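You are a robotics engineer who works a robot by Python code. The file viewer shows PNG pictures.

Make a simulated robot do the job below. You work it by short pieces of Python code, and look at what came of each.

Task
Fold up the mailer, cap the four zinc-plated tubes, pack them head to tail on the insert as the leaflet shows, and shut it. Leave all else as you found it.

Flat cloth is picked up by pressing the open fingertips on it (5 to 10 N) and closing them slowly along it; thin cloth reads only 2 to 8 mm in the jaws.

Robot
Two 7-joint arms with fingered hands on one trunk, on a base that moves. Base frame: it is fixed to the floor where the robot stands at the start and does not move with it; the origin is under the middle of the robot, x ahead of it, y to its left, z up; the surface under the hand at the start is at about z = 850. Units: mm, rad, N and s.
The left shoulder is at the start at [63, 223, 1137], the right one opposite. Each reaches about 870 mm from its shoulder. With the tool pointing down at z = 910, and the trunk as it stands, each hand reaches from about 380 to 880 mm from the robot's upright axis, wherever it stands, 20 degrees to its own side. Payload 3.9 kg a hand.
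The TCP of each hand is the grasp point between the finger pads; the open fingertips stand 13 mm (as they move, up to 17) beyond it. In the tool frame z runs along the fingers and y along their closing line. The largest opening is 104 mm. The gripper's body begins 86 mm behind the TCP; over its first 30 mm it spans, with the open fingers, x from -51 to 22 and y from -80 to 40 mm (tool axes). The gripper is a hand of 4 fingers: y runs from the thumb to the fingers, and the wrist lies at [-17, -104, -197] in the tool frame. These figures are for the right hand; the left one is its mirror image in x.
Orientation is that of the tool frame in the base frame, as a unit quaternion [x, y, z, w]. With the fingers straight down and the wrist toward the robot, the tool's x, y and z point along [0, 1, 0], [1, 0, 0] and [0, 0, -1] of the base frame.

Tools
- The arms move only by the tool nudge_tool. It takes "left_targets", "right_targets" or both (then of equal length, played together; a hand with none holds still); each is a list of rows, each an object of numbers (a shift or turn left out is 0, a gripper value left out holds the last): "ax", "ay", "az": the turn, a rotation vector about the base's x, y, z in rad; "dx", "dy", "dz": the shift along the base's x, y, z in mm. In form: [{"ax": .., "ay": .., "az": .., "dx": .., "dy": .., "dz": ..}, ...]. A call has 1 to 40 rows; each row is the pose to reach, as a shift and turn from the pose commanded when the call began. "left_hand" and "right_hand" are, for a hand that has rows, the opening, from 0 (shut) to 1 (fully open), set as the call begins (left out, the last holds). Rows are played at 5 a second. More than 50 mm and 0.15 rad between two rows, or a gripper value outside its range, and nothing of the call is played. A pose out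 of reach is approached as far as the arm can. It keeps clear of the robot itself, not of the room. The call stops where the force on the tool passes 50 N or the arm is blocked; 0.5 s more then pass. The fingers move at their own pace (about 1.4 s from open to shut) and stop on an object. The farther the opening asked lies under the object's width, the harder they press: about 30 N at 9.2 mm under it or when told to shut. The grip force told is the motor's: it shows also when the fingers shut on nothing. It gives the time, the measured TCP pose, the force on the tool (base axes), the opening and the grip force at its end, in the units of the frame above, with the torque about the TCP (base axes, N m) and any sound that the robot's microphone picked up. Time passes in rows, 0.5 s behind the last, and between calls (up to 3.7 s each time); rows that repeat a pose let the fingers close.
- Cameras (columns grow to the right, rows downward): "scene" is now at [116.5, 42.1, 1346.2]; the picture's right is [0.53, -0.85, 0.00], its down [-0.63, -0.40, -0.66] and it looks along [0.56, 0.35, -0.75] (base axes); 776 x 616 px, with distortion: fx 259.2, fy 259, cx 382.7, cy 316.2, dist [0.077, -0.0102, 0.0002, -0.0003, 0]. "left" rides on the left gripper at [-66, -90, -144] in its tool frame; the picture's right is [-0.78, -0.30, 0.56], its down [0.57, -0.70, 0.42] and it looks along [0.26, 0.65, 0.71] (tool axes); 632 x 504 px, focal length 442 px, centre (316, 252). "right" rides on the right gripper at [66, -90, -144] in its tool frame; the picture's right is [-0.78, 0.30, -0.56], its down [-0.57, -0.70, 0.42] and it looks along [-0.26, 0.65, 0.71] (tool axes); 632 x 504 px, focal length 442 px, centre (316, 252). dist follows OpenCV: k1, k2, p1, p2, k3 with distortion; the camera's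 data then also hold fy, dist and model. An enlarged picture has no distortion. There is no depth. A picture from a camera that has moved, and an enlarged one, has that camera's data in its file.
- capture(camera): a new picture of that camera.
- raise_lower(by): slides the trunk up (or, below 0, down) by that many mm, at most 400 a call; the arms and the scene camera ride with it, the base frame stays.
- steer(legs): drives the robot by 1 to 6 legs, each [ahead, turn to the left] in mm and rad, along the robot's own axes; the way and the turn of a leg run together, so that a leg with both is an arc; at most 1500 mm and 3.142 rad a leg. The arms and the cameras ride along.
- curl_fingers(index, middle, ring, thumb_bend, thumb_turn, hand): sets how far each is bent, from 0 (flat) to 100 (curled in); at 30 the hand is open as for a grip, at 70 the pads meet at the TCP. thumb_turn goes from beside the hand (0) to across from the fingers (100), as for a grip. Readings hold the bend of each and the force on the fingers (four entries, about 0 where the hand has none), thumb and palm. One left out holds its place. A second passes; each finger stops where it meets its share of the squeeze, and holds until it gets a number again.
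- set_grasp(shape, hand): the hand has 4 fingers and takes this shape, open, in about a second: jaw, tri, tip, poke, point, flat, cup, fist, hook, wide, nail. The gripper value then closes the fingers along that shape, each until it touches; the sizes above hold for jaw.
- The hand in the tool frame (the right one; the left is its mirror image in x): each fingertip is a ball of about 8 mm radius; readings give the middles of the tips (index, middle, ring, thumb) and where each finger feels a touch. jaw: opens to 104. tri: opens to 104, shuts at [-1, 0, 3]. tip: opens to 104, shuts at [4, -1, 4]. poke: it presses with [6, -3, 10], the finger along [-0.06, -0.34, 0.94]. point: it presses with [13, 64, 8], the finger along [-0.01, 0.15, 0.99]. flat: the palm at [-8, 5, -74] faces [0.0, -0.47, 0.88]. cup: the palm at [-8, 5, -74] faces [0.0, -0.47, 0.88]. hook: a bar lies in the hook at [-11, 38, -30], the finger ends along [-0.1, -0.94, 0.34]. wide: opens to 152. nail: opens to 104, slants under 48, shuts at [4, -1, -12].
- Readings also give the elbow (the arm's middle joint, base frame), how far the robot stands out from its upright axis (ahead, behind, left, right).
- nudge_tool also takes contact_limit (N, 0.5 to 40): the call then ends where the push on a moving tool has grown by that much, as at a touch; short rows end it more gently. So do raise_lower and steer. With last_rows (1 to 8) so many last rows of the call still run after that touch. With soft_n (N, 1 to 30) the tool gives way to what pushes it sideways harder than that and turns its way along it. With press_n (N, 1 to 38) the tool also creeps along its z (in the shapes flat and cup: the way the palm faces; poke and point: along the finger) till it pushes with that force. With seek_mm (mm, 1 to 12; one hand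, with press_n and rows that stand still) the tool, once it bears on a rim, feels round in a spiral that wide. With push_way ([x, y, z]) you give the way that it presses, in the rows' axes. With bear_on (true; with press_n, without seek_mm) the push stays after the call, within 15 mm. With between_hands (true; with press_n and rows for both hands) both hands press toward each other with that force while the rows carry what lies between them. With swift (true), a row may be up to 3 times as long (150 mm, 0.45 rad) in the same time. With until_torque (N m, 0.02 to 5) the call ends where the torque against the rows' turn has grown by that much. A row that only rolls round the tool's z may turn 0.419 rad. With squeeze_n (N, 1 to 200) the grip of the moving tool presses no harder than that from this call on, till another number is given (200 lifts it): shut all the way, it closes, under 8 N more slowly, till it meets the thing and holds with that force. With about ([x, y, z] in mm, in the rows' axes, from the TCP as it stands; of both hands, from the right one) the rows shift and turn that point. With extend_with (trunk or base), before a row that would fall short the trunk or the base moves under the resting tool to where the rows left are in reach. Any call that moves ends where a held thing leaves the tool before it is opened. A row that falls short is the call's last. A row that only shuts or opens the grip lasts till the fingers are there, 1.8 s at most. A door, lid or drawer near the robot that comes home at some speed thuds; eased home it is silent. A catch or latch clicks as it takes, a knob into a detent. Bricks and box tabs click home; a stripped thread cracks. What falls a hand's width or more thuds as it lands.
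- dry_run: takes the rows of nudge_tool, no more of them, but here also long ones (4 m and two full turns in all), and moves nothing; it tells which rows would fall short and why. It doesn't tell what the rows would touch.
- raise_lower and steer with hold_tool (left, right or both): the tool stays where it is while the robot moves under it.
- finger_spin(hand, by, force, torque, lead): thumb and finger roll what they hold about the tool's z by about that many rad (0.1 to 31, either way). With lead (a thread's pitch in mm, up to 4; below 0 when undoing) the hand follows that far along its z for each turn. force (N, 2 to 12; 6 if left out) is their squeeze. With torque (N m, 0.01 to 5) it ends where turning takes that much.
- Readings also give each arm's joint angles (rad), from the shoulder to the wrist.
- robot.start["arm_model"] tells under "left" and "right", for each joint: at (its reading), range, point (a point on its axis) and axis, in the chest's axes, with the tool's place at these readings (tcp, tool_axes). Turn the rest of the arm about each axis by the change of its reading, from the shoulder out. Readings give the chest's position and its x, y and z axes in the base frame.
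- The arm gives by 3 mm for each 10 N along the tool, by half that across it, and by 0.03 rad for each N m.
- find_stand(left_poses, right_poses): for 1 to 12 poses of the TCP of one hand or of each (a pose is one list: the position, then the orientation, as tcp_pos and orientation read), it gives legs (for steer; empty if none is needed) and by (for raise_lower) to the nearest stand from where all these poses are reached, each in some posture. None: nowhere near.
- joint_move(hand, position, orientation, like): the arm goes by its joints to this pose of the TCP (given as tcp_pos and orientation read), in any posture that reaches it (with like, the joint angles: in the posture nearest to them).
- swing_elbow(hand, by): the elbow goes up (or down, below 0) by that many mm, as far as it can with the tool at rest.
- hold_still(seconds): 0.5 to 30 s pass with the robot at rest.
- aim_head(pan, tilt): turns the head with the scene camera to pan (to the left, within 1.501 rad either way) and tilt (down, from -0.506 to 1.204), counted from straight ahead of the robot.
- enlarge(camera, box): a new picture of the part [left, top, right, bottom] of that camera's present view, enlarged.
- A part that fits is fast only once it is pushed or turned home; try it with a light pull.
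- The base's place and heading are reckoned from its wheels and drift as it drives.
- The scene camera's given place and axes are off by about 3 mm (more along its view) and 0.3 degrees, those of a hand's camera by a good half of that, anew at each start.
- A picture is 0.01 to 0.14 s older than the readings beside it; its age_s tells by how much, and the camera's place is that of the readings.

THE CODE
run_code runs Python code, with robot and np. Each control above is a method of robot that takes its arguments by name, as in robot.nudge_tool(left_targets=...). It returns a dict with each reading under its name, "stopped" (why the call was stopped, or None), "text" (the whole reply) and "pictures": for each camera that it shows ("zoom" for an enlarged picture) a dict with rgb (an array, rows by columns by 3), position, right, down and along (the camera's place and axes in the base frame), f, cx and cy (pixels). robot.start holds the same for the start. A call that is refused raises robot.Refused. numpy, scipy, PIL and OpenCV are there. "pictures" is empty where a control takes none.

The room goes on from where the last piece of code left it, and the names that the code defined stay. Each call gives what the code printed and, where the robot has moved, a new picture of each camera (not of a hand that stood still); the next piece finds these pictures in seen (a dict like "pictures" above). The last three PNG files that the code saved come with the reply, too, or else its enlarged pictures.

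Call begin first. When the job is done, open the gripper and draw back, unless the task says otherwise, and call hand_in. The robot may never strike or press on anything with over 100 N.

Request:
begin()

```text
The code runs in /workdir/runs/start0.
time_s: 0.0
left_tcp_pos: [364.3, 484.2, 1052.9]
left_orientation: [0.708, 0.707, 0.0, 0.001]
left_ft_force: [-0.6, 0.5, -0.7]
left_torque: [-0.02, -0.02, 0.01]
left_opening: 103.8
left_grasp_force: 0.1
left_shape: jaw
left_bend: [30.0, 30.0, 30.0, 30.0, 98.0]
left_finger forces: [0.0, 0.0, 0.1, 0.1, 0.1, 0.1]
left_fingertips: [[-11.3, 58.2, 2.8], [11.3, 59.5, 3.9], [34.9, 59.7, 0.3], [-0.3, -60.3, 1.0]]
left_joint angles: [-0.353, 0.984, 0.986, 2.334, 1.365, -1.714, 0.187]
left_elbow: [5.4, 471.6, 1003.5]
right_tcp_pos: [556.0, 103.9, 1051.3]
right_orientation: [0.707, 0.707, 0.0, 0.0]
right_ft_force: [0.0, 0.5, 0.4]
right_torque: [0.0, 0.02, -0.02]
right_opening: 103.5
right_grasp_force: 0.1
right_shape: jaw
right_bend: [30.0, 30.0, 30.0, 30.0, 98.0]
right_finger forces: [0.0, 0.0, 0.0, 0.1, 0.0, 0.1]
right_fingertips: [[11.8, 59.0, 2.7], [-11.7, 60.5, 4.4], [-35.5, 59.3, -0.1], [-0.5, -59.5, 1.4]]
right_joint angles: [1.733, 0.565, -1.197, 1.456, -1.969, 1.508, -1.895]
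right_elbow: [372.3, -246.8, 1227.7]
trunk travel left (down, up): [-589.0, 351.0]
robot x, y, heading: [3.0, 0.8, 0.002]
stands out: [633.0, 235.0, 543.0, 309.0]
chest position: [1.2, 0.0, 1135.7]
chest axes: [[1.0, 0.0, -0.0001], [0.0, 1.0, -0.0002], [0.0001, 0.0002, 1.0]]
head pan, tilt: [0.564, 0.846]
at 0 s; pictures: scene, right, left
```

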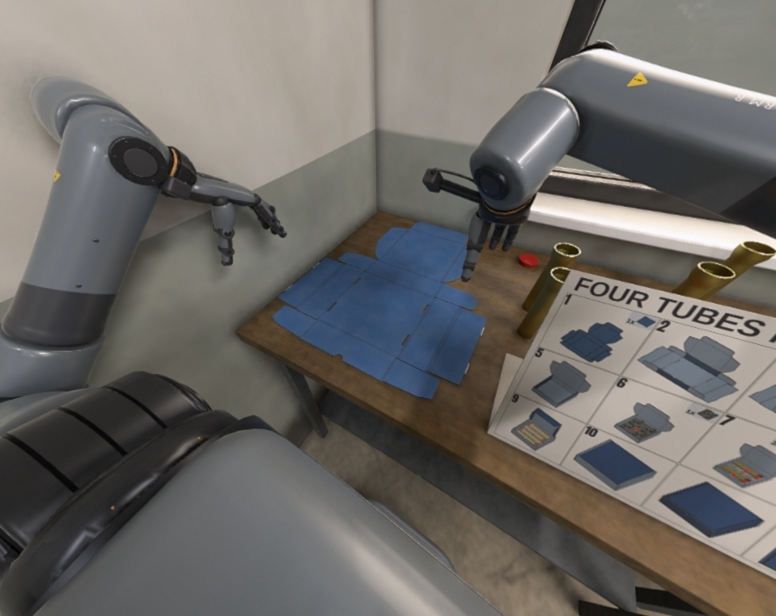

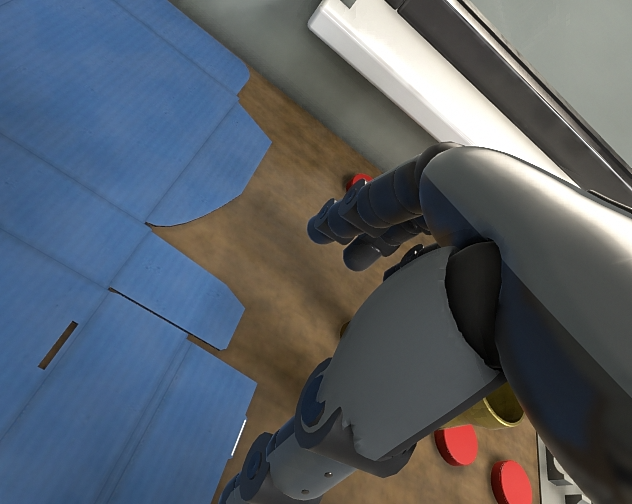

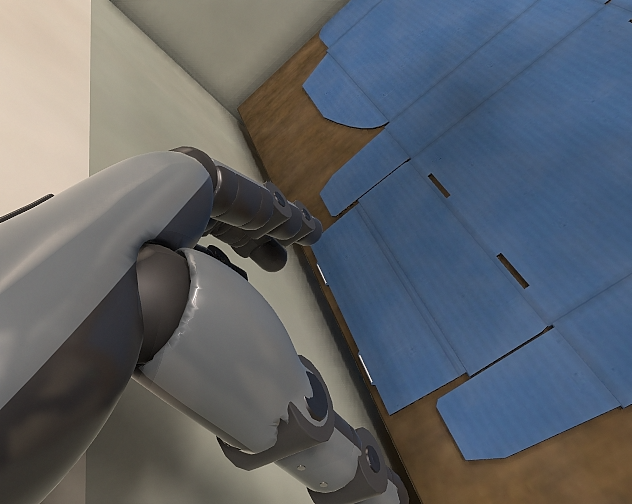

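```python
import json
print(robot.start.keys())
for k,v in robot.start.items():
    if k not in('pictures','text'): print(k, v)
p=robot.start['pictures']['scene']
print({k:v for k,v in p.items() if k!='rgb'})
r=robot.aim_head(pan=-0.2,tilt=0.8)
print(r['text'])
```

```text
dict_keys(['stopped', 'text', 'time_s', 'left_tcp_pos', 'left_orientation', 'left_ft_force', 'left_torque', 'left_opening', 'left_grasp_force', 'left_shape', 'left_bend', 'left_finger forces', 'left_fingertips', 'left_joint angles', 'left_elbow', 'right_tcp_pos', 'right_orientation', 'right_ft_force', 'right_torque', 'right_opening', 'right_grasp_force', 'right_shape', 'right_bend', 'right_finger forces', 'right_fingertips', 'right_joint angles', 'right_elbow', 'trunk travel left (down, up)', 'robot x, y, heading', 'stands out', 'chest position', 'chest axes', 'head pan, tilt', 'pictures', 'arm_model'])
stopped None
time_s 0.0
left_tcp_pos [364.3, 484.2, 1052.9]
left_orientation [0.708, 0.707, 0.0, 0.001]
left_ft_force [-0.6, 0.5, -0.7]
left_torque [-0.02, -0.02, 0.01]
left_opening 103.8
left_grasp_force 0.1
left_shape jaw
left_bend [30.0, 30.0, 30.0, 30.0, 98.0]
left_finger forces [0.0, 0.0, 0.1, 0.1, 0.1, 0.1]
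left_fingertips [[-11.3, 58.2, 2.8], [11.3, 59.5, 3.9], [34.9, 59.7, 0.3], [-0.3, -60.3, 1.0]]
left_joint angles [-0.353, 0.984, 0.986, 2.334, 1.365, -1.714, 0.187]
left_elbow [5.4, 471.6, 1003.5]
right_tcp_pos [556.0, 103.9, 1051.3]
right_orientation [0.707, 0.707, 0.0, 0.0]
right_ft_force [0.0, 0.5, 0.4]
right_torque [0.0, 0.02, -0.02]
right_opening 103.5
right_grasp_force 0.1
right_shape jaw
right_bend [30.0, 30.0, 30.0, 30.0, 98.0]
right_finger forces [0.0, 0.0, 0.0, 0.1, 0.0, 0.1]
right_fingertips [[11.8, 59.0, 2.7], [-11.7, 60.5, 4.4], [-35.5, 59.3, -0.1], [-0.5, -59.5, 1.4]]
right_joint angles [1.733, 0.565, -1.197, 1.456, -1.969, 1.508, -1.895]
right_elbow [372.3, -246.8, 1227.7]
trunk travel left (down, up) [-589.0, 351.0]
robot x, y, heading [3.0, 0.8, 0.002]
stands out [633.0, 235.0, 543.0, 309.0]
chest position [1.2, 0.0, 1135.7]
chest axes [[1.0, 0.0, -0.0001], [0.0, 1.0, -0.0002], [0.0001, 0.0002, 1.0]]
head pan, tilt [0.564, 0.846]
arm_model {'left': {'at': [-0.35273, 0.98471, 0.98576, 2.33281, 1.36502, -1.71322, 0.1871], 'range': [[-1.15192, 2.96706], [-0.40143, 2.56563], [-2.56563, 2.56563], [0.03491, 2.51327], [-2.86234, 2.86234], [-2.00713, 2.00713], [-3.00197, 3.00197]], 'point': [[69.8, 153.3, 0.1], [62.7, 222.5, 1.3], [39.5, 293.5, -42.7], [6.3, 475.0, -131.1], [90.3, 483.4, -55.9], [259.6, 501.2, 113.0], [292.7, 501.2, 69.0]], 'axis': [[0.0, -0.9553, -0.2957], [0.9385, 0.1021, -0.3298], [0.2675, -0.8191, 0.5075], [0.6619, -0.2265, -0.7145], [-0.6912, 0.1843, -0.6987], [-0.1486, -0.9825, -0.1121], [-0.6019, -0.0001, 0.7986]], 'slides': [False, False, False, False, False, False, False], 'tcp': [364.1, 484.4, -83.6], 'tool_axes': [[0.0001, 1.0, 0.0002], [1.0, -0.0001, 0.0001], [0.0001, 0.0002, -1.0]]}, 'right': {'at': [1.73364, 0.56636, -1.19799, 1.45508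, -1.96873, 1.50796, -1.89508], 'range': [[-1.15192, 2.96706], [-0.40143, 2.56563], [-2.56563, 2.56563], [0.03491, 2.51327], [-2.86234, 2.86234], [-2.00713, 2.00713], [-3.00197, 3.00197]], 'point': [[69.8, -153.7, 0.1], [90.1, -216.2, 22.8], [172.7, -234.0, 42.6], [370.8, -246.5, 92.0], [430.2, -152.7, 113.8], [451.1, 86.1, 111.5], [484.2, 86.2, 67.5]], 'axis': [[0.0, -0.9554, 0.2953], [0.1622, -0.2914, -0.9427], [0.952, -0.2053, 0.2273], [-0.2457, -0.0689, 0.9669], [0.2916, 0.946, 0.1415], [-0.757, 0.3186, -0.5705], [0.6019, 0.0003, -0.7986]], 'slides': [False, False, False, False, False, False, False], 'tcp': [555.6, 103.0, -85.1], 'tool_axes': [[-0.0001, 1.0, 0.0002], [1.0, 0.0001, 0.0001], [0.0001, 0.0002, -1.0]]}}
{'position': array([ 116.5,   42.1, 1346.2]), 'right': array([ 5.340e-01, -8.455e-01,  1.000e-04]), 'down': array([-0.6329, -0.3998, -0.663 ]), 'along': array([ 0.5606,  0.354 , -0.7486]), 'f': 259.2, 'cx': 382.7, 'cy': 316.2, 'fy': 259.0, 'dist': array([ 0.077 , -0.0102,  0.0002, -0.0003,  0.    ]), 'model': 'radial', 'age_s': 0.034}
time_s: 1.5
left_tcp_pos: [364.3, 484.2, 1052.9]
left_orientation: [0.708, 0.707, 0.0, 0.001]
left_ft_force: [-0.4, -0.2, -0.7]
left_torque: [0.02, -0.03, 0.03]
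left_opening: 103.8
left_grasp_force: 0.1
left_shape: jaw
left_bend: [30.0, 30.0, 30.0, 30.0, 98.0]
left_finger forces: [0.0, 0.1, 0.1, 0.0, 0.1, 0.0]
left_fingertips: [[-11.3, 58.2, 2.8], [11.3, 59.5, 3.9], [34.9, 59.7, 0.3], [-0.3, -60.3, 1.0]]
left_joint angles: [-0.353, 0.984, 0.986, 2.334, 1.365, -1.714, 0.187]
left_elbow: [5.4, 471.6, 1003.5]
right_tcp_pos: [556.0, 103.9, 1051.3]
right_orientation: [0.707, 0.707, 0.0, 0.0]
right_ft_force: [-1.3, -0.1, 0.3]
right_torque: [0.0, 0.0, 0.01]
right_opening: 103.5
right_grasp_force: 0.0
right_shape: jaw
right_bend: [30.0, 30.0, 30.0, 30.0, 98.0]
right_finger forces: [0.0, 0.1, 0.0, 0.0, 0.0, 0.1]
right_fingertips: [[11.8, 59.0, 2.7], [-11.7, 60.5, 4.4], [-35.5, 59.3, -0.1], [-0.5, -59.5, 1.4]]
right_joint angles: [1.733, 0.565, -1.197, 1.456, -1.969, 1.508, -1.895]
right_elbow: [372.3, -246.8, 1227.7]
trunk travel left (down, up): [-589.0, 351.0]
robot x, y, heading: [3.0, 0.8, 0.002]
stands out: [633.0, 235.0, 543.0, 309.0]
chest position: [1.2, 0.0, 1135.7]
chest axes: [[1.0, 0.0, -0.0001], [0.0, 1.0, -0.0002], [0.0001, 0.0002, 1.0]]
head pan, tilt: [-0.199, 0.799]
at 2 s; pictures: scene
```

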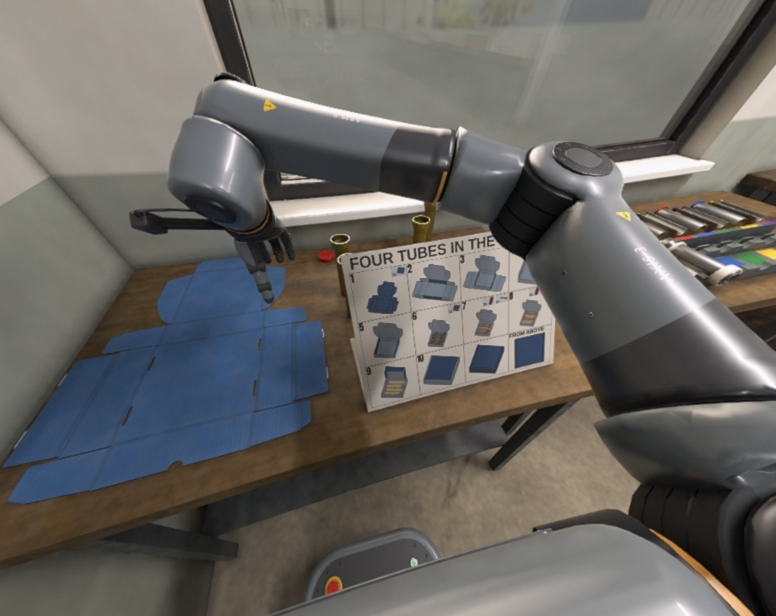

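```python
from scipy.spatial.transform import Rotation as Rot
from PIL import Image
import cv2
def save(img,name): Image.fromarray(np.asarray(img).astype(np.uint8)).save(name)
z=robot.enlarge(camera='scene',box=[340,225,570,415])
print(z['text']); print({k:v for k,v in z['pictures']['zoom'].items() if k!='rgb'}, z['pictures']['zoom']['rgb'].shape)
import inspect
print([m for m in dir(robot) if not m.startswith('_')])
```

```text
3.28 times; it has an f, cx and cy of its own
{'position': array([ 129.3,  -15.7, 1350. ]), 'right': array([-1.977e-01, -9.803e-01,  2.000e-04]), 'down': array([-0.7024,  0.1415, -0.6975]), 'along': array([ 0.6837, -0.1381, -0.7166]), 'f': 849.1, 'cx': 161.2, 'cy': 295.7, 'age_s': 0.046} (616, 776, 3)
['Refused', 'start']
at 2 s; pictures: 004_zoom.png
```

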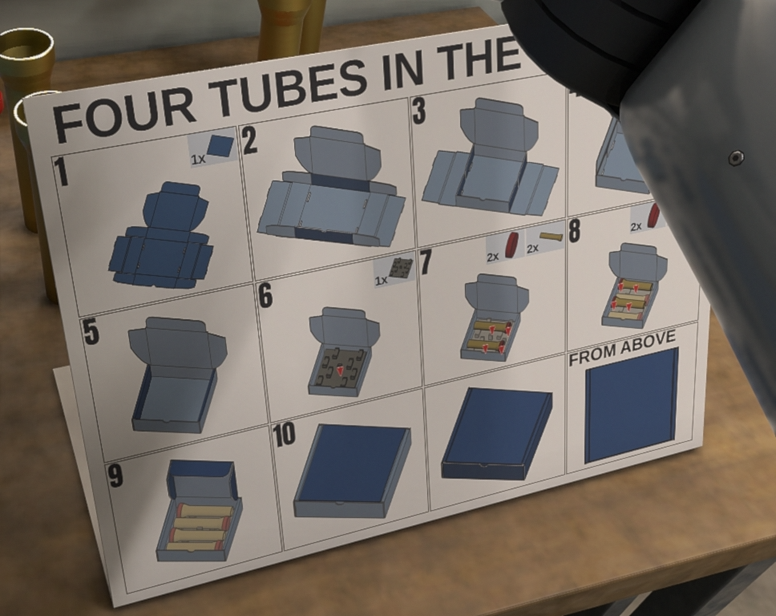

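```python
LAST={}
def keep(r):
    global LAST
    if 'left_tcp_pos' in r: LAST=r
    return r
def brief(r,h=None):
    s='t=%.1f stop=%s'%(r.get('time_s',0),r.get('stopped'))
    for k in (['left','right'] if h is None else [h]):
        s+='\n %s pos=%s q=%s F=%s T=%s open=%s g=%s ff=%s'%(k,r[k+'_tcp_pos'],r[k+'_orientation'],r[k+'_ft_force'],r[k+'_torque'],r[k+'_opening'],r[k+'_grasp_force'],r[k+'_finger forces'])
    known=set(robot.start.keys())
    for k,v in r.items():
        if k not in known: s+='\n  %s: %s'%(k,v)
    print(s)
r=keep(robot.raise_lower(by=150)); brief(r)
rows=[dict(dx=-130*i/12,dy=-480*i/12) for i in range(1,13)]
print(robot.dry_run(right_targets=rows)['text'])
```

```text
t=3.9 stop=None
 left pos=[365.5, 486.1, 1201.5] q=[0.708, 0.707, -0.001, 0.001] F=[0.6, -0.1, 0.2] T=[-0.01, -0.03, 0.0] open=103.8 g=0.1 ff=[0.1, 0.0, 0.1, 0.0, 0.0, 0.1]
 right pos=[556.0, 103.7, 1199.2] q=[0.707, 0.707, 0.0, 0.0] F=[-0.2, -0.4, 0.0] T=[0.04, -0.01, -0.01] open=103.5 g=0.0 ff=[0.1, 0.1, 0.0, 0.1, 0.1, 0.0]
every row is in reach
right fingertips at the last pose, as now bent (base frame): [[485.0, -365.0, 1198.0], [486.0, -388.0, 1197.0], [486.0, -412.0, 1201.0], [366.0, -377.0, 1200.0]]
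at 4 s; pictures: scene, right, left
```

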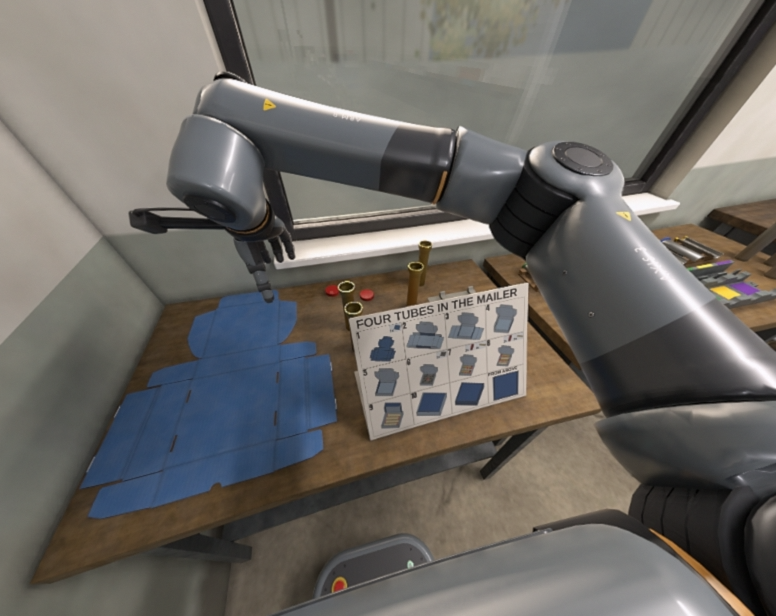

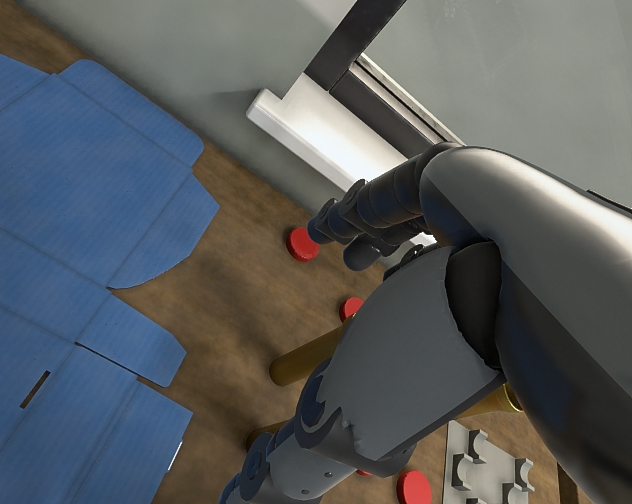

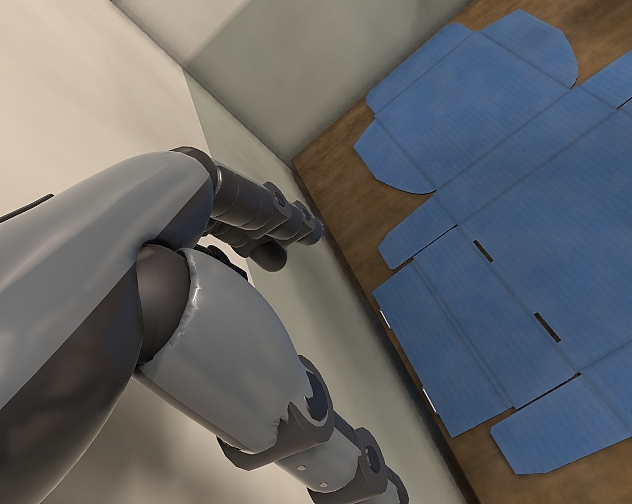

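```python
r=keep(robot.nudge_tool(right_targets=rows)); brief(r,'right'); print(r['right_elbow'], r['right_joint angles'])
```

```text
t=6.9 stop=None
 right pos=[426.0, -377.5, 1199.8] q=[0.707, 0.707, 0.0, 0.0] F=[0.3, 1.0, 0.7] T=[0.0, 0.01, 0.0] open=104.0 g=0.1 ff=[0.0, 0.0, 0.0, 0.0, 0.0, 0.1]
  right joints allow a turn about the tool's z of: [1.571, 0.0]
[-14.2, -468.6, 1415.1] [1.304, 2.358, -1.293, 2.168, -1.232, 0.857, -2.998]
at 7 s; pictures: scene, right
```

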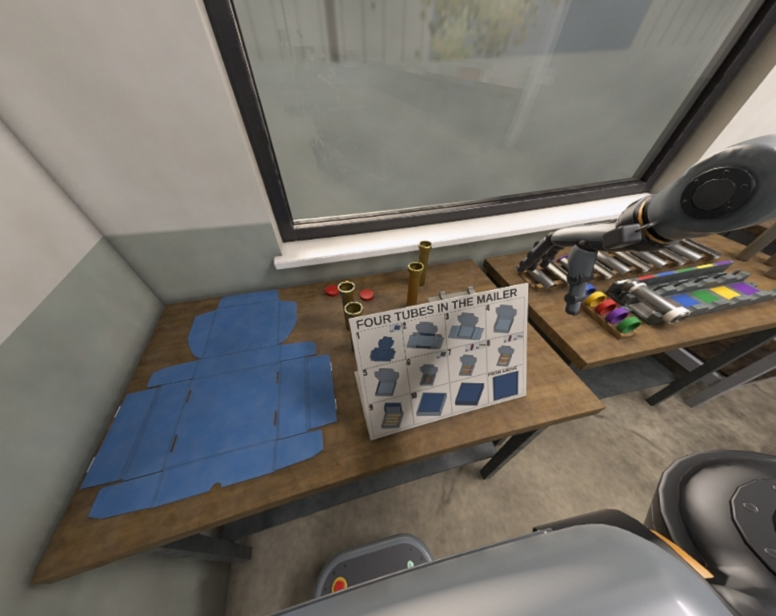

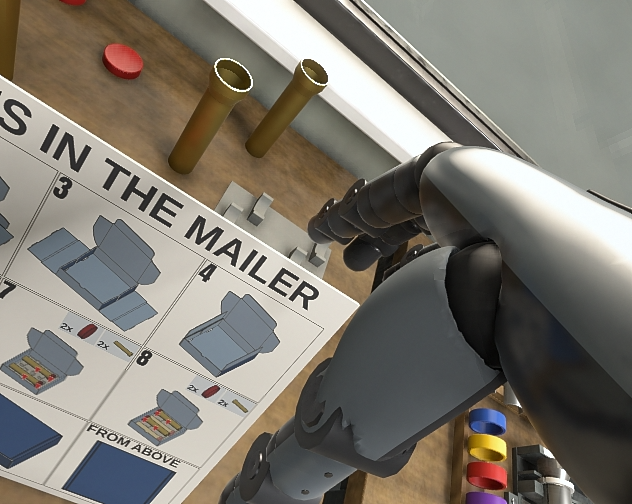

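```python
z1=robot.enlarge(camera='right',box=[0,170,330,500])
z2=robot.enlarge(camera='scene',box=[500,210,776,380])
z3=robot.enlarge(camera='scene',box=[300,220,540,440])
```

```text
at 7 s; pictures: 010_zoom.png, 011_zoom.png, 012_zoom.png
```

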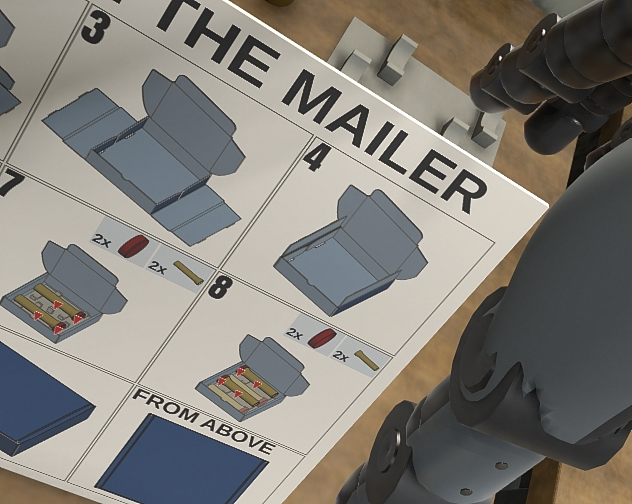

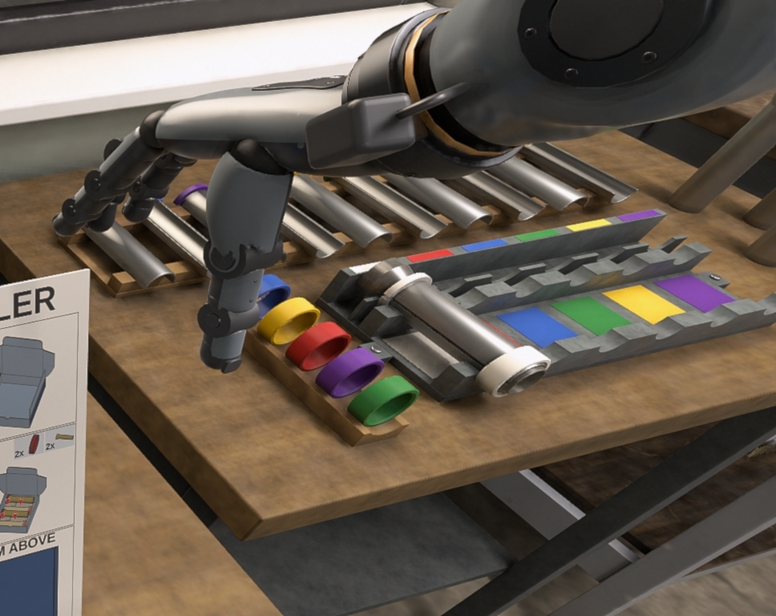

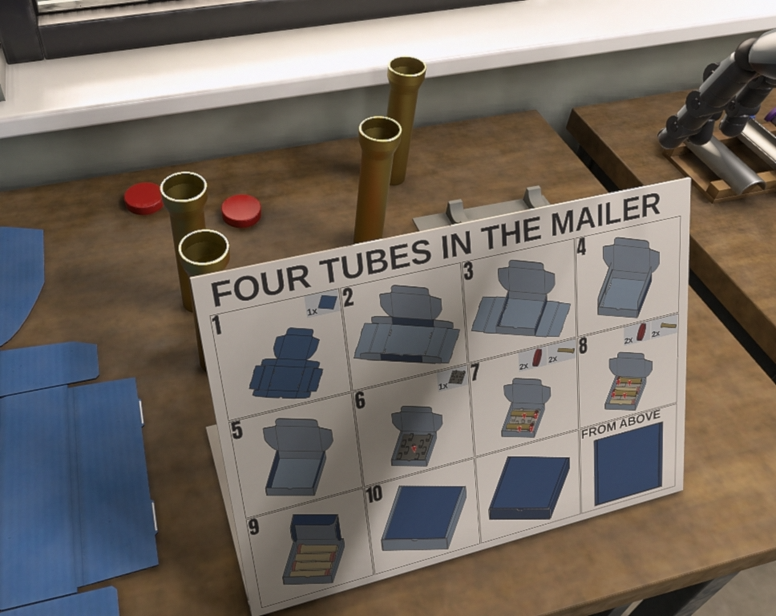

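```python
def cam_axes(p): return np.array([p['right'],p['down'],p['along']],float)
def ray(p,u,v):
    f=p['f'];fy=p.get('fy',f)
    if 'dist' in p and p['dist'] is not None and np.any(p['dist']):
        K=np.array([[f,0,p['cx']],[0,fy,p['cy']],[0,0,1.]])
        x,y=cv2.undistortPointsIter(np.array([[[u,v]]],float),K,np.array(p['dist'],float),None,None,(cv2.TERM_CRITERIA_COUNT|cv2.TERM_CRITERIA_EPS,100,1e-9))[0,0]
    else: x,y=(u-p['cx'])/f,(v-p['cy'])/fy
    d=np.array([x,y,1.])@cam_axes(p); return np.array(p['position'],float),d/np.linalg.norm(d)
def onz(p,u,v,z=850):
    o,d=ray(p,u,v); return o+d*(z-o[2])/d[2]
def proj(p,P):
    P=np.asarray(P,float); c=(P-np.array(p['position']))@cam_axes(p).T
    x=c[...,0]/c[...,2];y=c[...,1]/c[...,2]
    if 'dist' in p and p['dist'] is not None:
        k1,k2,p1,p2,k3=p['dist'];r2=x*x+y*y;s=1+k1*r2+k2*r2**2+k3*r2**3
        x,y=x*s+2*p1*x*y+p2*(r2+2*x*x),y*s+p1*(r2+2*y*y)+2*p2*x*y
        bad=(r2>5.5)
    else: bad=np.zeros_like(x,bool)
    u=p['f']*x+p['cx'];v=p.get('fy',p['f'])*y+p['cy']
    bad=bad|(c[...,2]<=0)
    return np.stack([np.where(bad,-1e4,u),np.where(bad,-1e4,v)],-1)
def tri(obs):
    A=np.zeros((3,3));b=np.zeros(3);R=[]
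    for p,u,v in obs:
        o,d=ray(p,u,v);M=np.eye(3)-np.outer(d,d);A+=M;b+=M@o;R.append((o,M))
    X=np.linalg.solve(A,b);return X,[round(float(np.linalg.norm(M@(X-o))),1) for o,M in R]
def ortho(p,x0,x1,y0,y1,z=850,s=1.0,grid=50,name=None):
    # picture: up=+x, left=+y
    H=int((x1-x0)*s);W=int((y1-y0)*s)
    X=x1-(np.arange(H)+.5)/s;Y=y1-(np.arange(W)+.5)/s
    P=np.stack(np.broadcast_arrays(X[:,None],Y[None,:],z+0*X[:,None]),-1)
    uv=proj(p,P).astype(np.float32)
    im=cv2.remap(np.ascontiguousarray(p['rgb']).astype(np.uint8),uv[...,0],uv[...,1],cv2.INTER_CUBIC)
    if grid:
        ov=im.copy()
        for x in np.arange(np.ceil(x0/grid)*grid,x1,grid):
            v=int((x1-x)*s);cv2.line(ov,(0,v),(W,v),(255,255,0),1)
        for y in np.arange(np.ceil(y0/grid)*grid,y1,grid):
            u=int((y1-y)*s);cv2.line(ov,(u,0),(u,H),(255,255,0),1)
        im=cv2.addWeighted(im,.75,ov,.25,0)
        for x in np.arange(np.ceil(x0/grid)*grid,x1,grid):
            cv2.putText(im,'%d'%x,(0,int((x1-x)*s)-2),0,.4,(255,255,0),1)
        for y in np.arange(np.ceil(y0/grid)*grid,y1,grid):
            cv2.putText(im,'%d'%y,(int((y1-y)*s)+1,12),0,.4,(255,255,0),1)
    if name: save(im,name)
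    return im
S0=seen['scene']; R0=seen['right']
ortho(S0,200,1000,-600,700,s=1.0,name='a.png')
for n,(u,v) in dict(BL=(370,438),BR=(526,401),TL=(350,313),TR=(527,284)).items(): print(n,onz(S0,u,v))
print(tri([(S0,527,284),(R0,360,305)]))
```

```text
BL [359.63450576 -31.41837255 850.        ]
BR [ 374.32805693 -444.52717274  850.        ]
TL [787.10832589 -30.57225695 850.        ]
TR [ 809.37805554 -723.71107794  850.        ]
(array([ 543.443366  , -451.24654517, 1098.97563824]), [4.1, 4.1])
at 7 s; pictures: a.png
```

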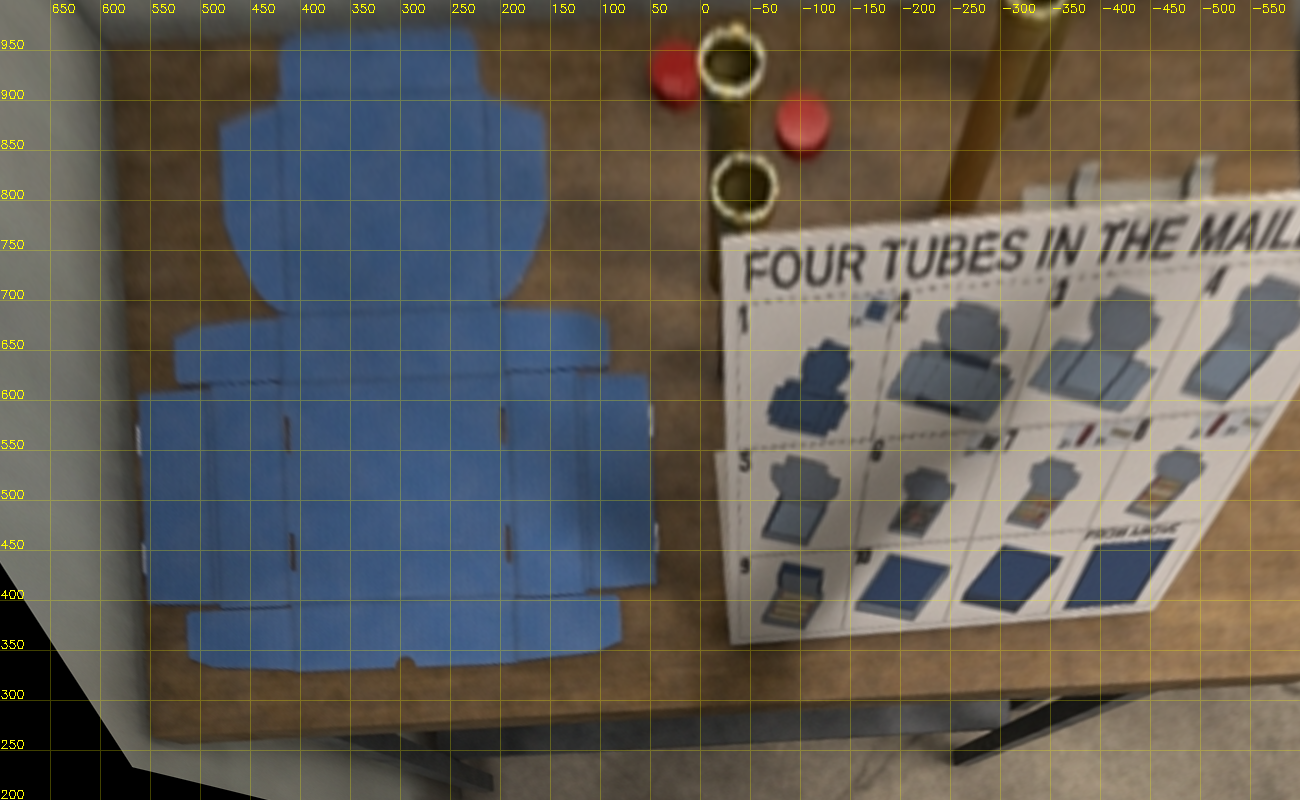

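```python
def zoom(cam,box): return robot.enlarge(camera=cam,box=[int(b) for b in box])['pictures']['zoom']
def zoomat(cam,P,w=None,p=None):
    p=p or robot.capture(camera=cam)['pictures'][cam]
    u,v=proj(p,P);H,W=p['rgb'].shape[:2]
    w=w or W/6;h=w*H/W
    l=min(max(u-w/2,0),W-w);t=min(max(v-h/2,0),H-h)
    return zoom(cam,[l,t,l+w,t+h])
rows=[dict(dx=-20*i/4,dy=150*i/4) for i in range(1,5)]
r=keep(robot.nudge_tool(right_targets=rows)); brief(r,'right')
```

```text
t=8.3 stop=None
 right pos=[405.0, -227.0, 1201.0] q=[0.707, 0.707, -0.001, 0.001] F=[-0.7, 0.4, 0.4] T=[-0.02, 0.05, 0.0] open=104.0 g=0.0 ff=[0.0, 0.0, 0.1, 0.0, 0.0, 0.0]
  right joints allow a turn about the tool's z of: [5.585, -0.349]
at 8 s; pictures: scene, right
```

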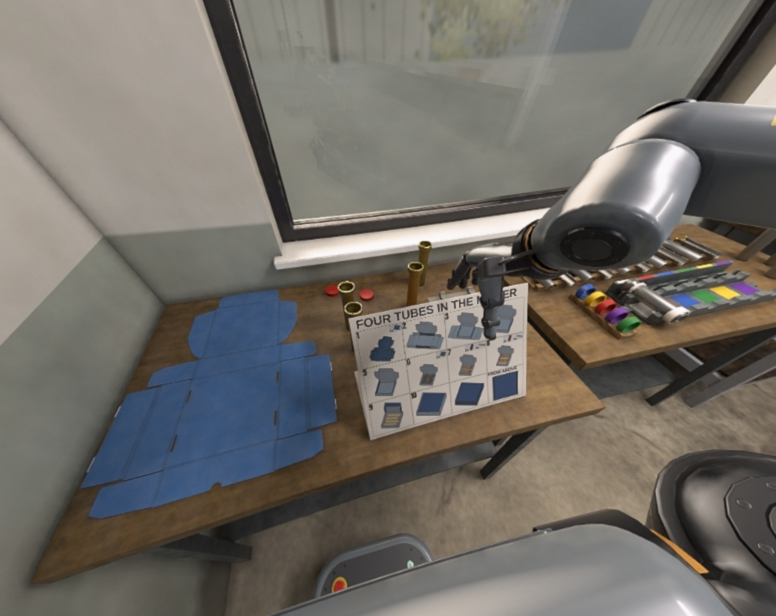

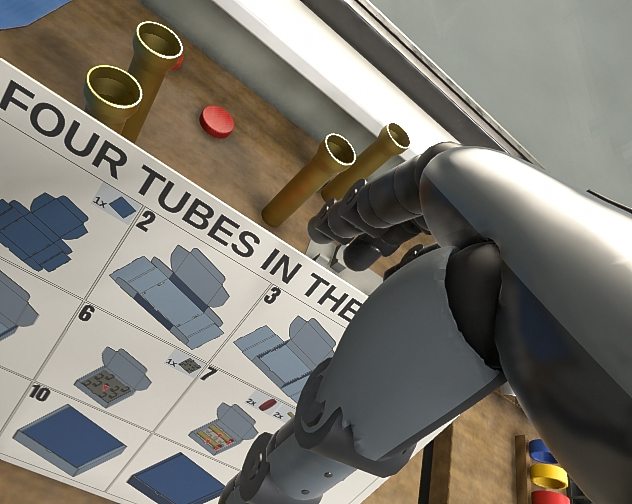

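```python
R1=seen['right']
def planeview(p,O,U,V,a0,a1,b0,b1,s):
    A=a0+(np.arange(int((a1-a0)*s))+.5)/s;B=b1-(np.arange(int((b1-b0)*s))+.5)/s
    P=np.array(O)+A[None,:,None]*np.array(U)+B[:,None,None]*np.array(V)
    uv=proj(p,P).astype(np.float32)
    return cv2.remap(np.ascontiguousarray(p['rgb']).astype(np.uint8),uv[...,0],uv[...,1],cv2.INTER_CUBIC)
LO=np.array([360,-31,850.]);LU=np.array([14.7,-413,0]);LU/=np.linalg.norm(LU);LV=np.array([169,6,249.]);LV/=np.linalg.norm(LV)
def panel(cam,n,p,w=150):
    c=(n-1)%4;rw=(n-1)//4
    a=10+100*c+50;b=255-82*rw-41
    z=zoomat(cam,LO+a*LU+b*LV,w=w,p=p)
    return planeview(z,LO,LU,LV,a-58,a+58,b-48,b+48,6)
ims=[panel('right',n,R1,w=190) for n in (2,6,7,10)]
save(np.vstack([np.hstack(ims[:2]),np.hstack(ims[2:])]),'a.png')
```

```text
at 8 s; pictures: a.png
```

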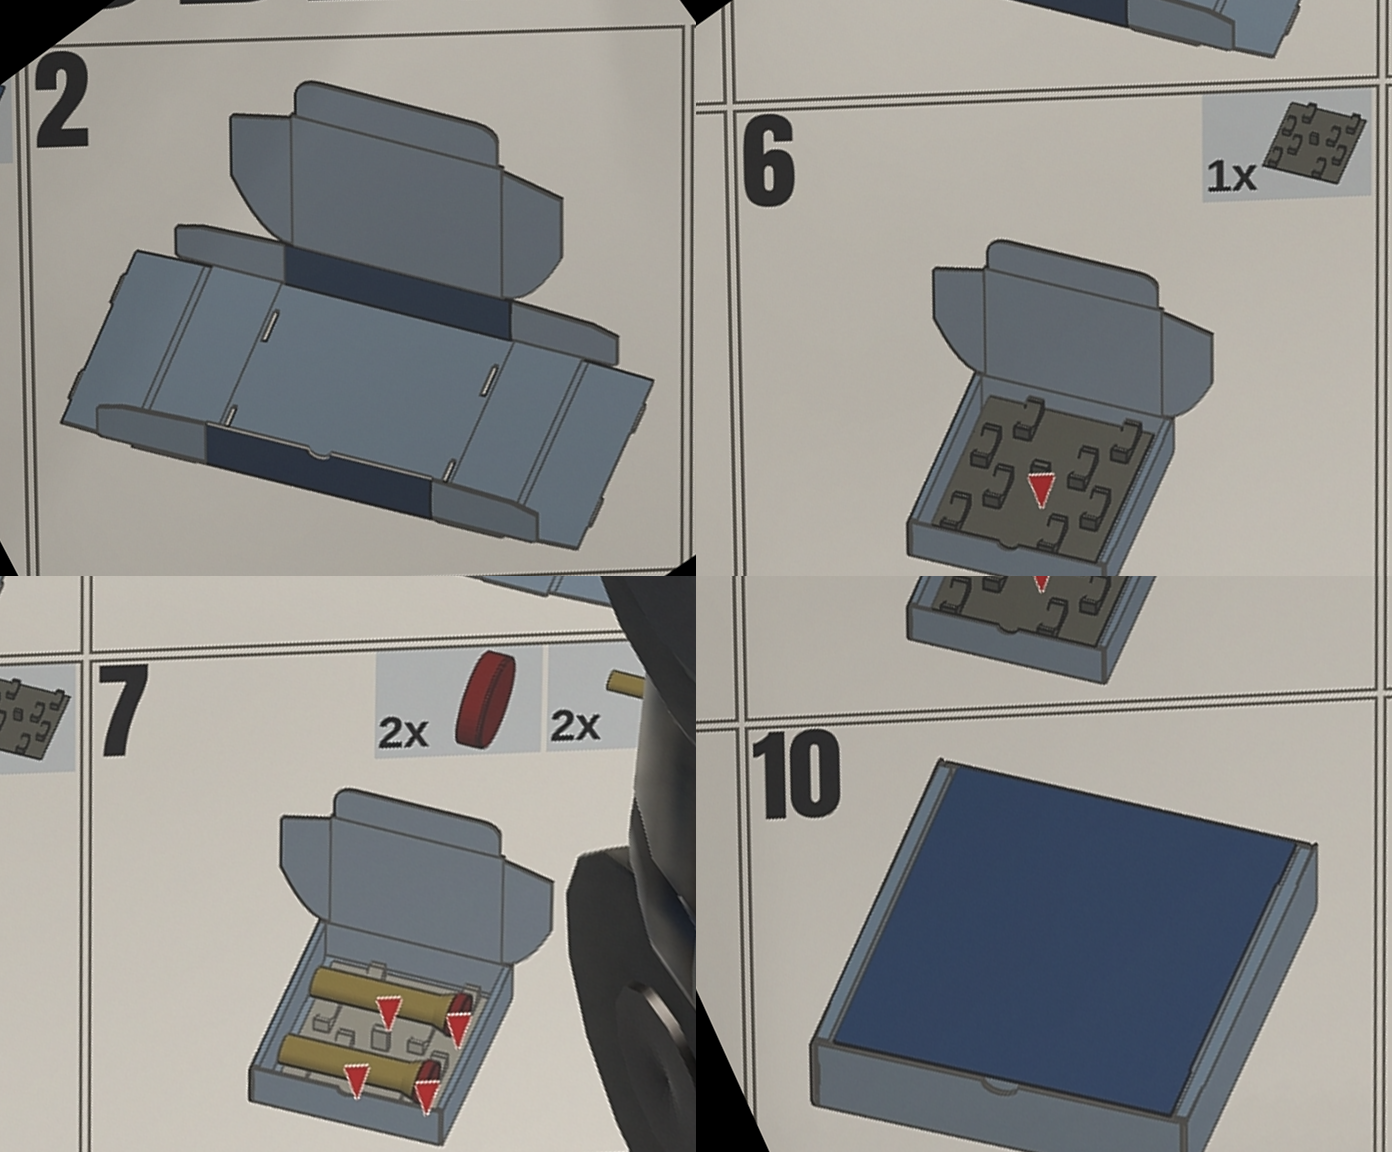

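```python
def panel(cam,n,p,w=150):
    c=(n-1)%4;rw=(n-1)//4
    a=10+100*c+50;b=250-86*rw-43-(5 if rw else 0)
    z=zoomat(cam,LO+a*LU+b*LV,w=w,p=p)
    return planeview(z,LO,LU,LV,a-58,a+58,b-48,b+48,6)
rows=[dict(dx=-30*i/4,dy=110*i/4) for i in range(1,5)]
r=keep(robot.nudge_tool(right_targets=rows)); brief(r,'right')
R2=robot.capture(camera='right')['pictures']['right']
ims=[panel('right',n,R2,w=190) for n in (1,5,9,6)]
save(np.vstack([np.hstack(ims[:2]),np.hstack(ims[2:])]),'a.png')
rows=[dict(dx=0*i/6,dy=-270*i/6) for i in range(1,7)]
r=keep(robot.nudge_tool(right_targets=rows)); brief(r,'right')
R3=robot.capture(camera='right')['pictures']['right']
ims=[panel('right',n,R3,w=190) for n in (3,4,8,11)]
save(np.vstack([np.hstack(ims[:2]),np.hstack(ims[2:])]),'b.png')
```

```text
t=9.7 stop=None
 right pos=[373.4, -117.5, 1200.1] q=[0.708, 0.707, 0.0, 0.0] F=[-0.4, -0.5, 0.5] T=[0.02, -0.04, -0.01] open=104.0 g=0.0 ff=[0.1, 0.0, 0.0, 0.0, 0.0, 0.0]
  right joints allow a turn about the tool's z of: [5.236, -0.698]
t=12.6 stop=None
 right pos=[374.4, -386.6, 1199.5] q=[0.707, 0.707, 0.0, 0.0] F=[0.5, 0.6, 0.7] T=[-0.04, 0.01, -0.04] open=104.0 g=0.0 ff=[0.1, 0.0, 0.1, 0.0, 0.0, 0.0]
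  right joints allow a turn about the tool's z of: [5.934, 0.0]
at 13 s; pictures: scene, right, a.png, b.png
```

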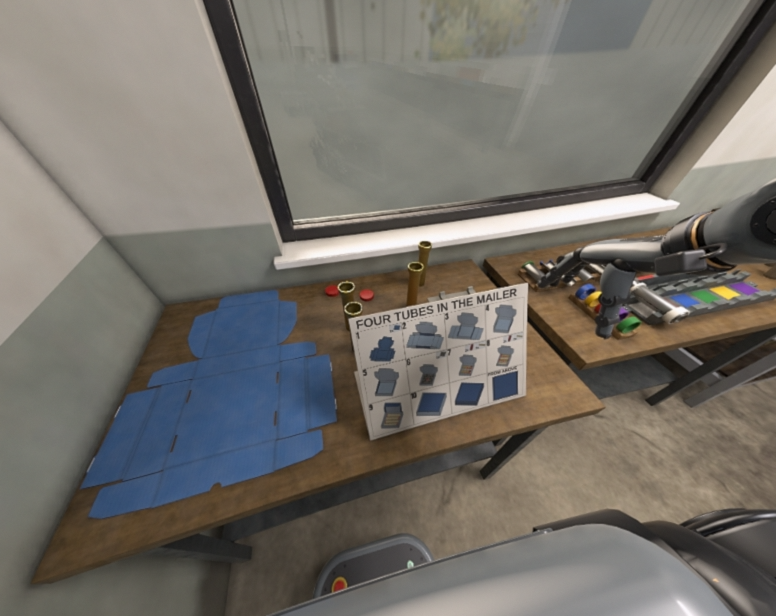

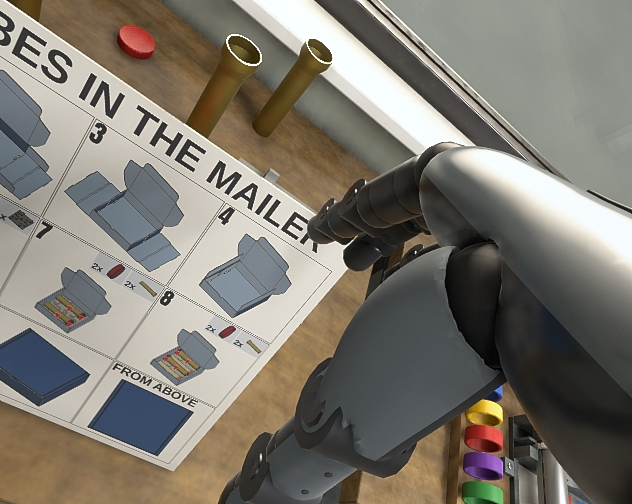

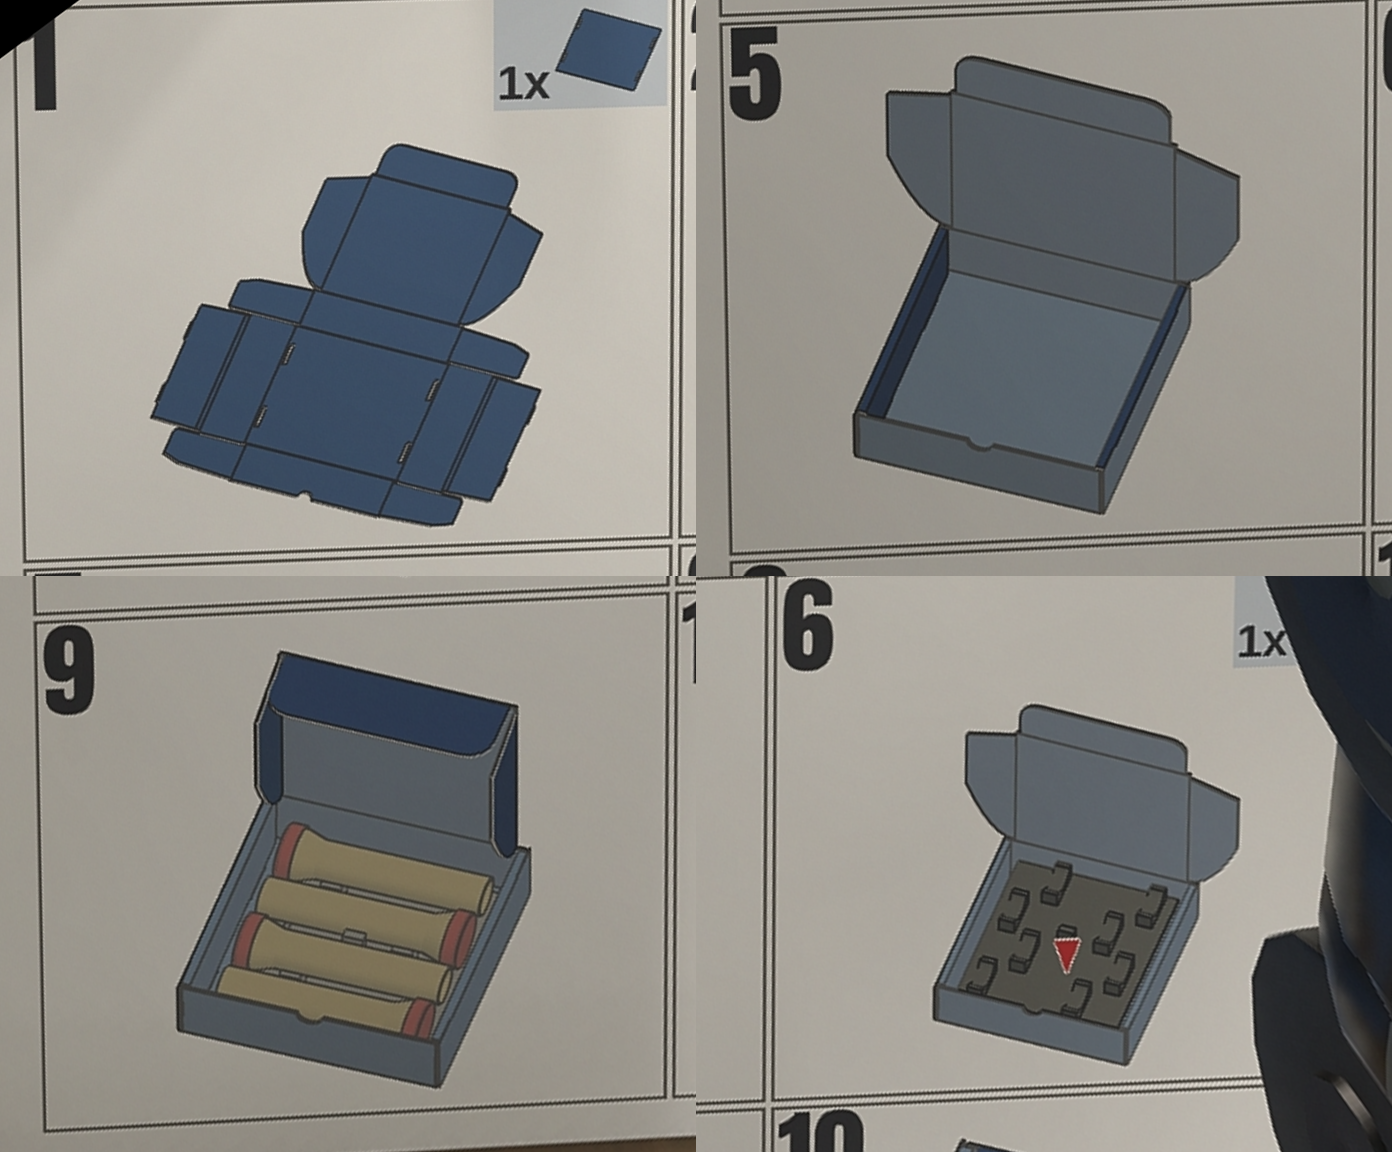

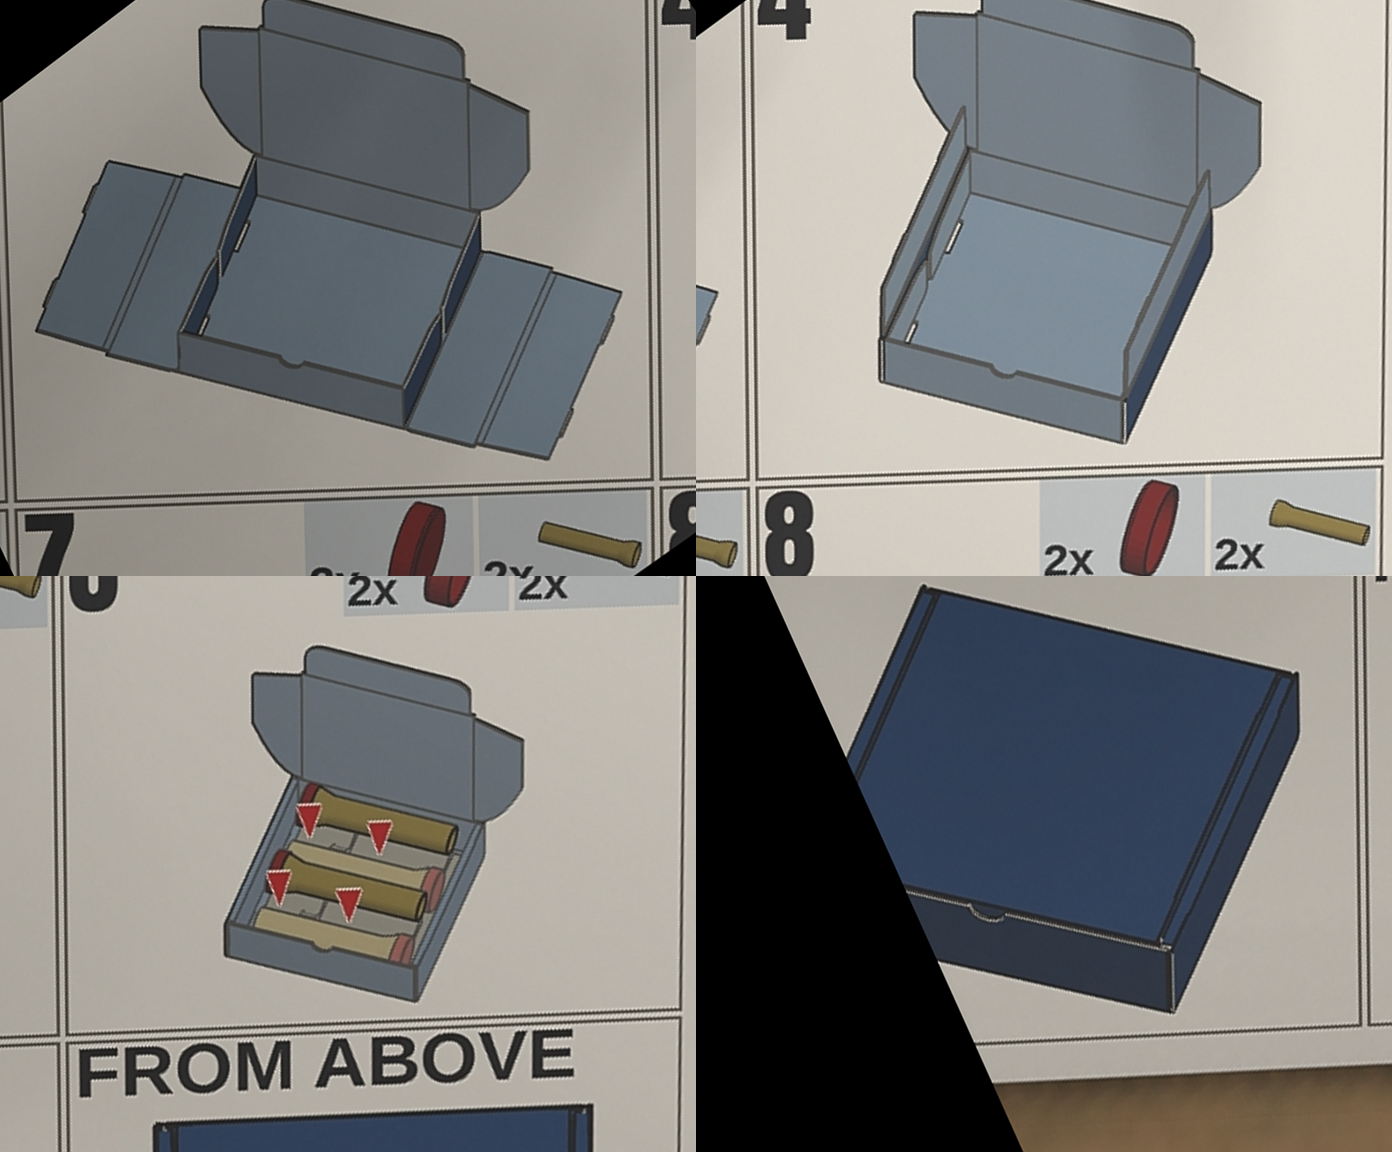

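```python
def state():
    return LAST
def pose(h,r=None):
    r=r or LAST
    return np.array(r[h+'_tcp_pos'],float),Rot.from_quat(r[h+'_orientation'])
DOWN=Rot.from_matrix(np.array([[0,1,0],[1,0,0],[0,0,-1.]]).T)
def Rz(a): return Rot.from_rotvec([0,0,np.radians(a)])
def Ry(a): return Rot.from_rotvec([0,np.radians(a),0])
def Rx(a): return Rot.from_rotvec([np.radians(a),0,0])
def mkrows(p0,R0,wps,step=40,astep=0.12):
    rows=[];p,R=p0,R0
    for (q,Q) in wps:
        q=p if q is None else np.array(q,float);Q=R if Q is None else Q
        dv=(Q*R.inv()).as_rotvec()
        n=max(1,int(np.ceil(max(np.linalg.norm(q-p)/step,np.linalg.norm(dv)/astep)-1e-6)))
        for i in range(1,n+1):
            pi=p+(q-p)*i/n;Ri=Rot.from_rotvec(dv*i/n)*R
            a=(Ri*R0.inv()).as_rotvec();d=pi-p0
            rows.append(dict(dx=float(d[0]),dy=float(d[1]),dz=float(d[2]),ax=float(a[0]),ay=float(a[1]),az=float(a[2])))
        p,R=q,Q
    return rows
def dry(h,wps,step=60,astep=.2):
    p0,R0=pose(h);rows=mkrows(p0,R0,wps,step,astep)
    t=robot.dry_run(**{h+'_targets':rows[:40]})['text'];print(t);return t
def go(h,wps,step=40,astep=.12,hand=None,hold=0,quiet=False,**kw):
    p0,R0=pose(h);rows=mkrows(p0,R0,wps,step,astep);rows+=[rows[-1]]*hold
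    assert len(rows)<=40,len(rows)
    if hand is not None: kw[h+'_hand']=hand
    r=keep(robot.nudge_tool(**{h+'_targets':rows},**kw))
    if not quiet: brief(r,h)
    return r
def cap(c): return robot.capture(camera=c)['pictures'][c]
dry('right',[((600,-300,1230),Ry(25)*DOWN)])
```

```text
every row is in reach
right fingertips at the last pose, as now bent (base frame): [[654.0, -288.0, 1204.0], [654.0, -311.0, 1202.0], [656.0, -335.0, 1206.0], [547.0, -300.0, 1256.0]]
at 13 s; pictures: scene
```

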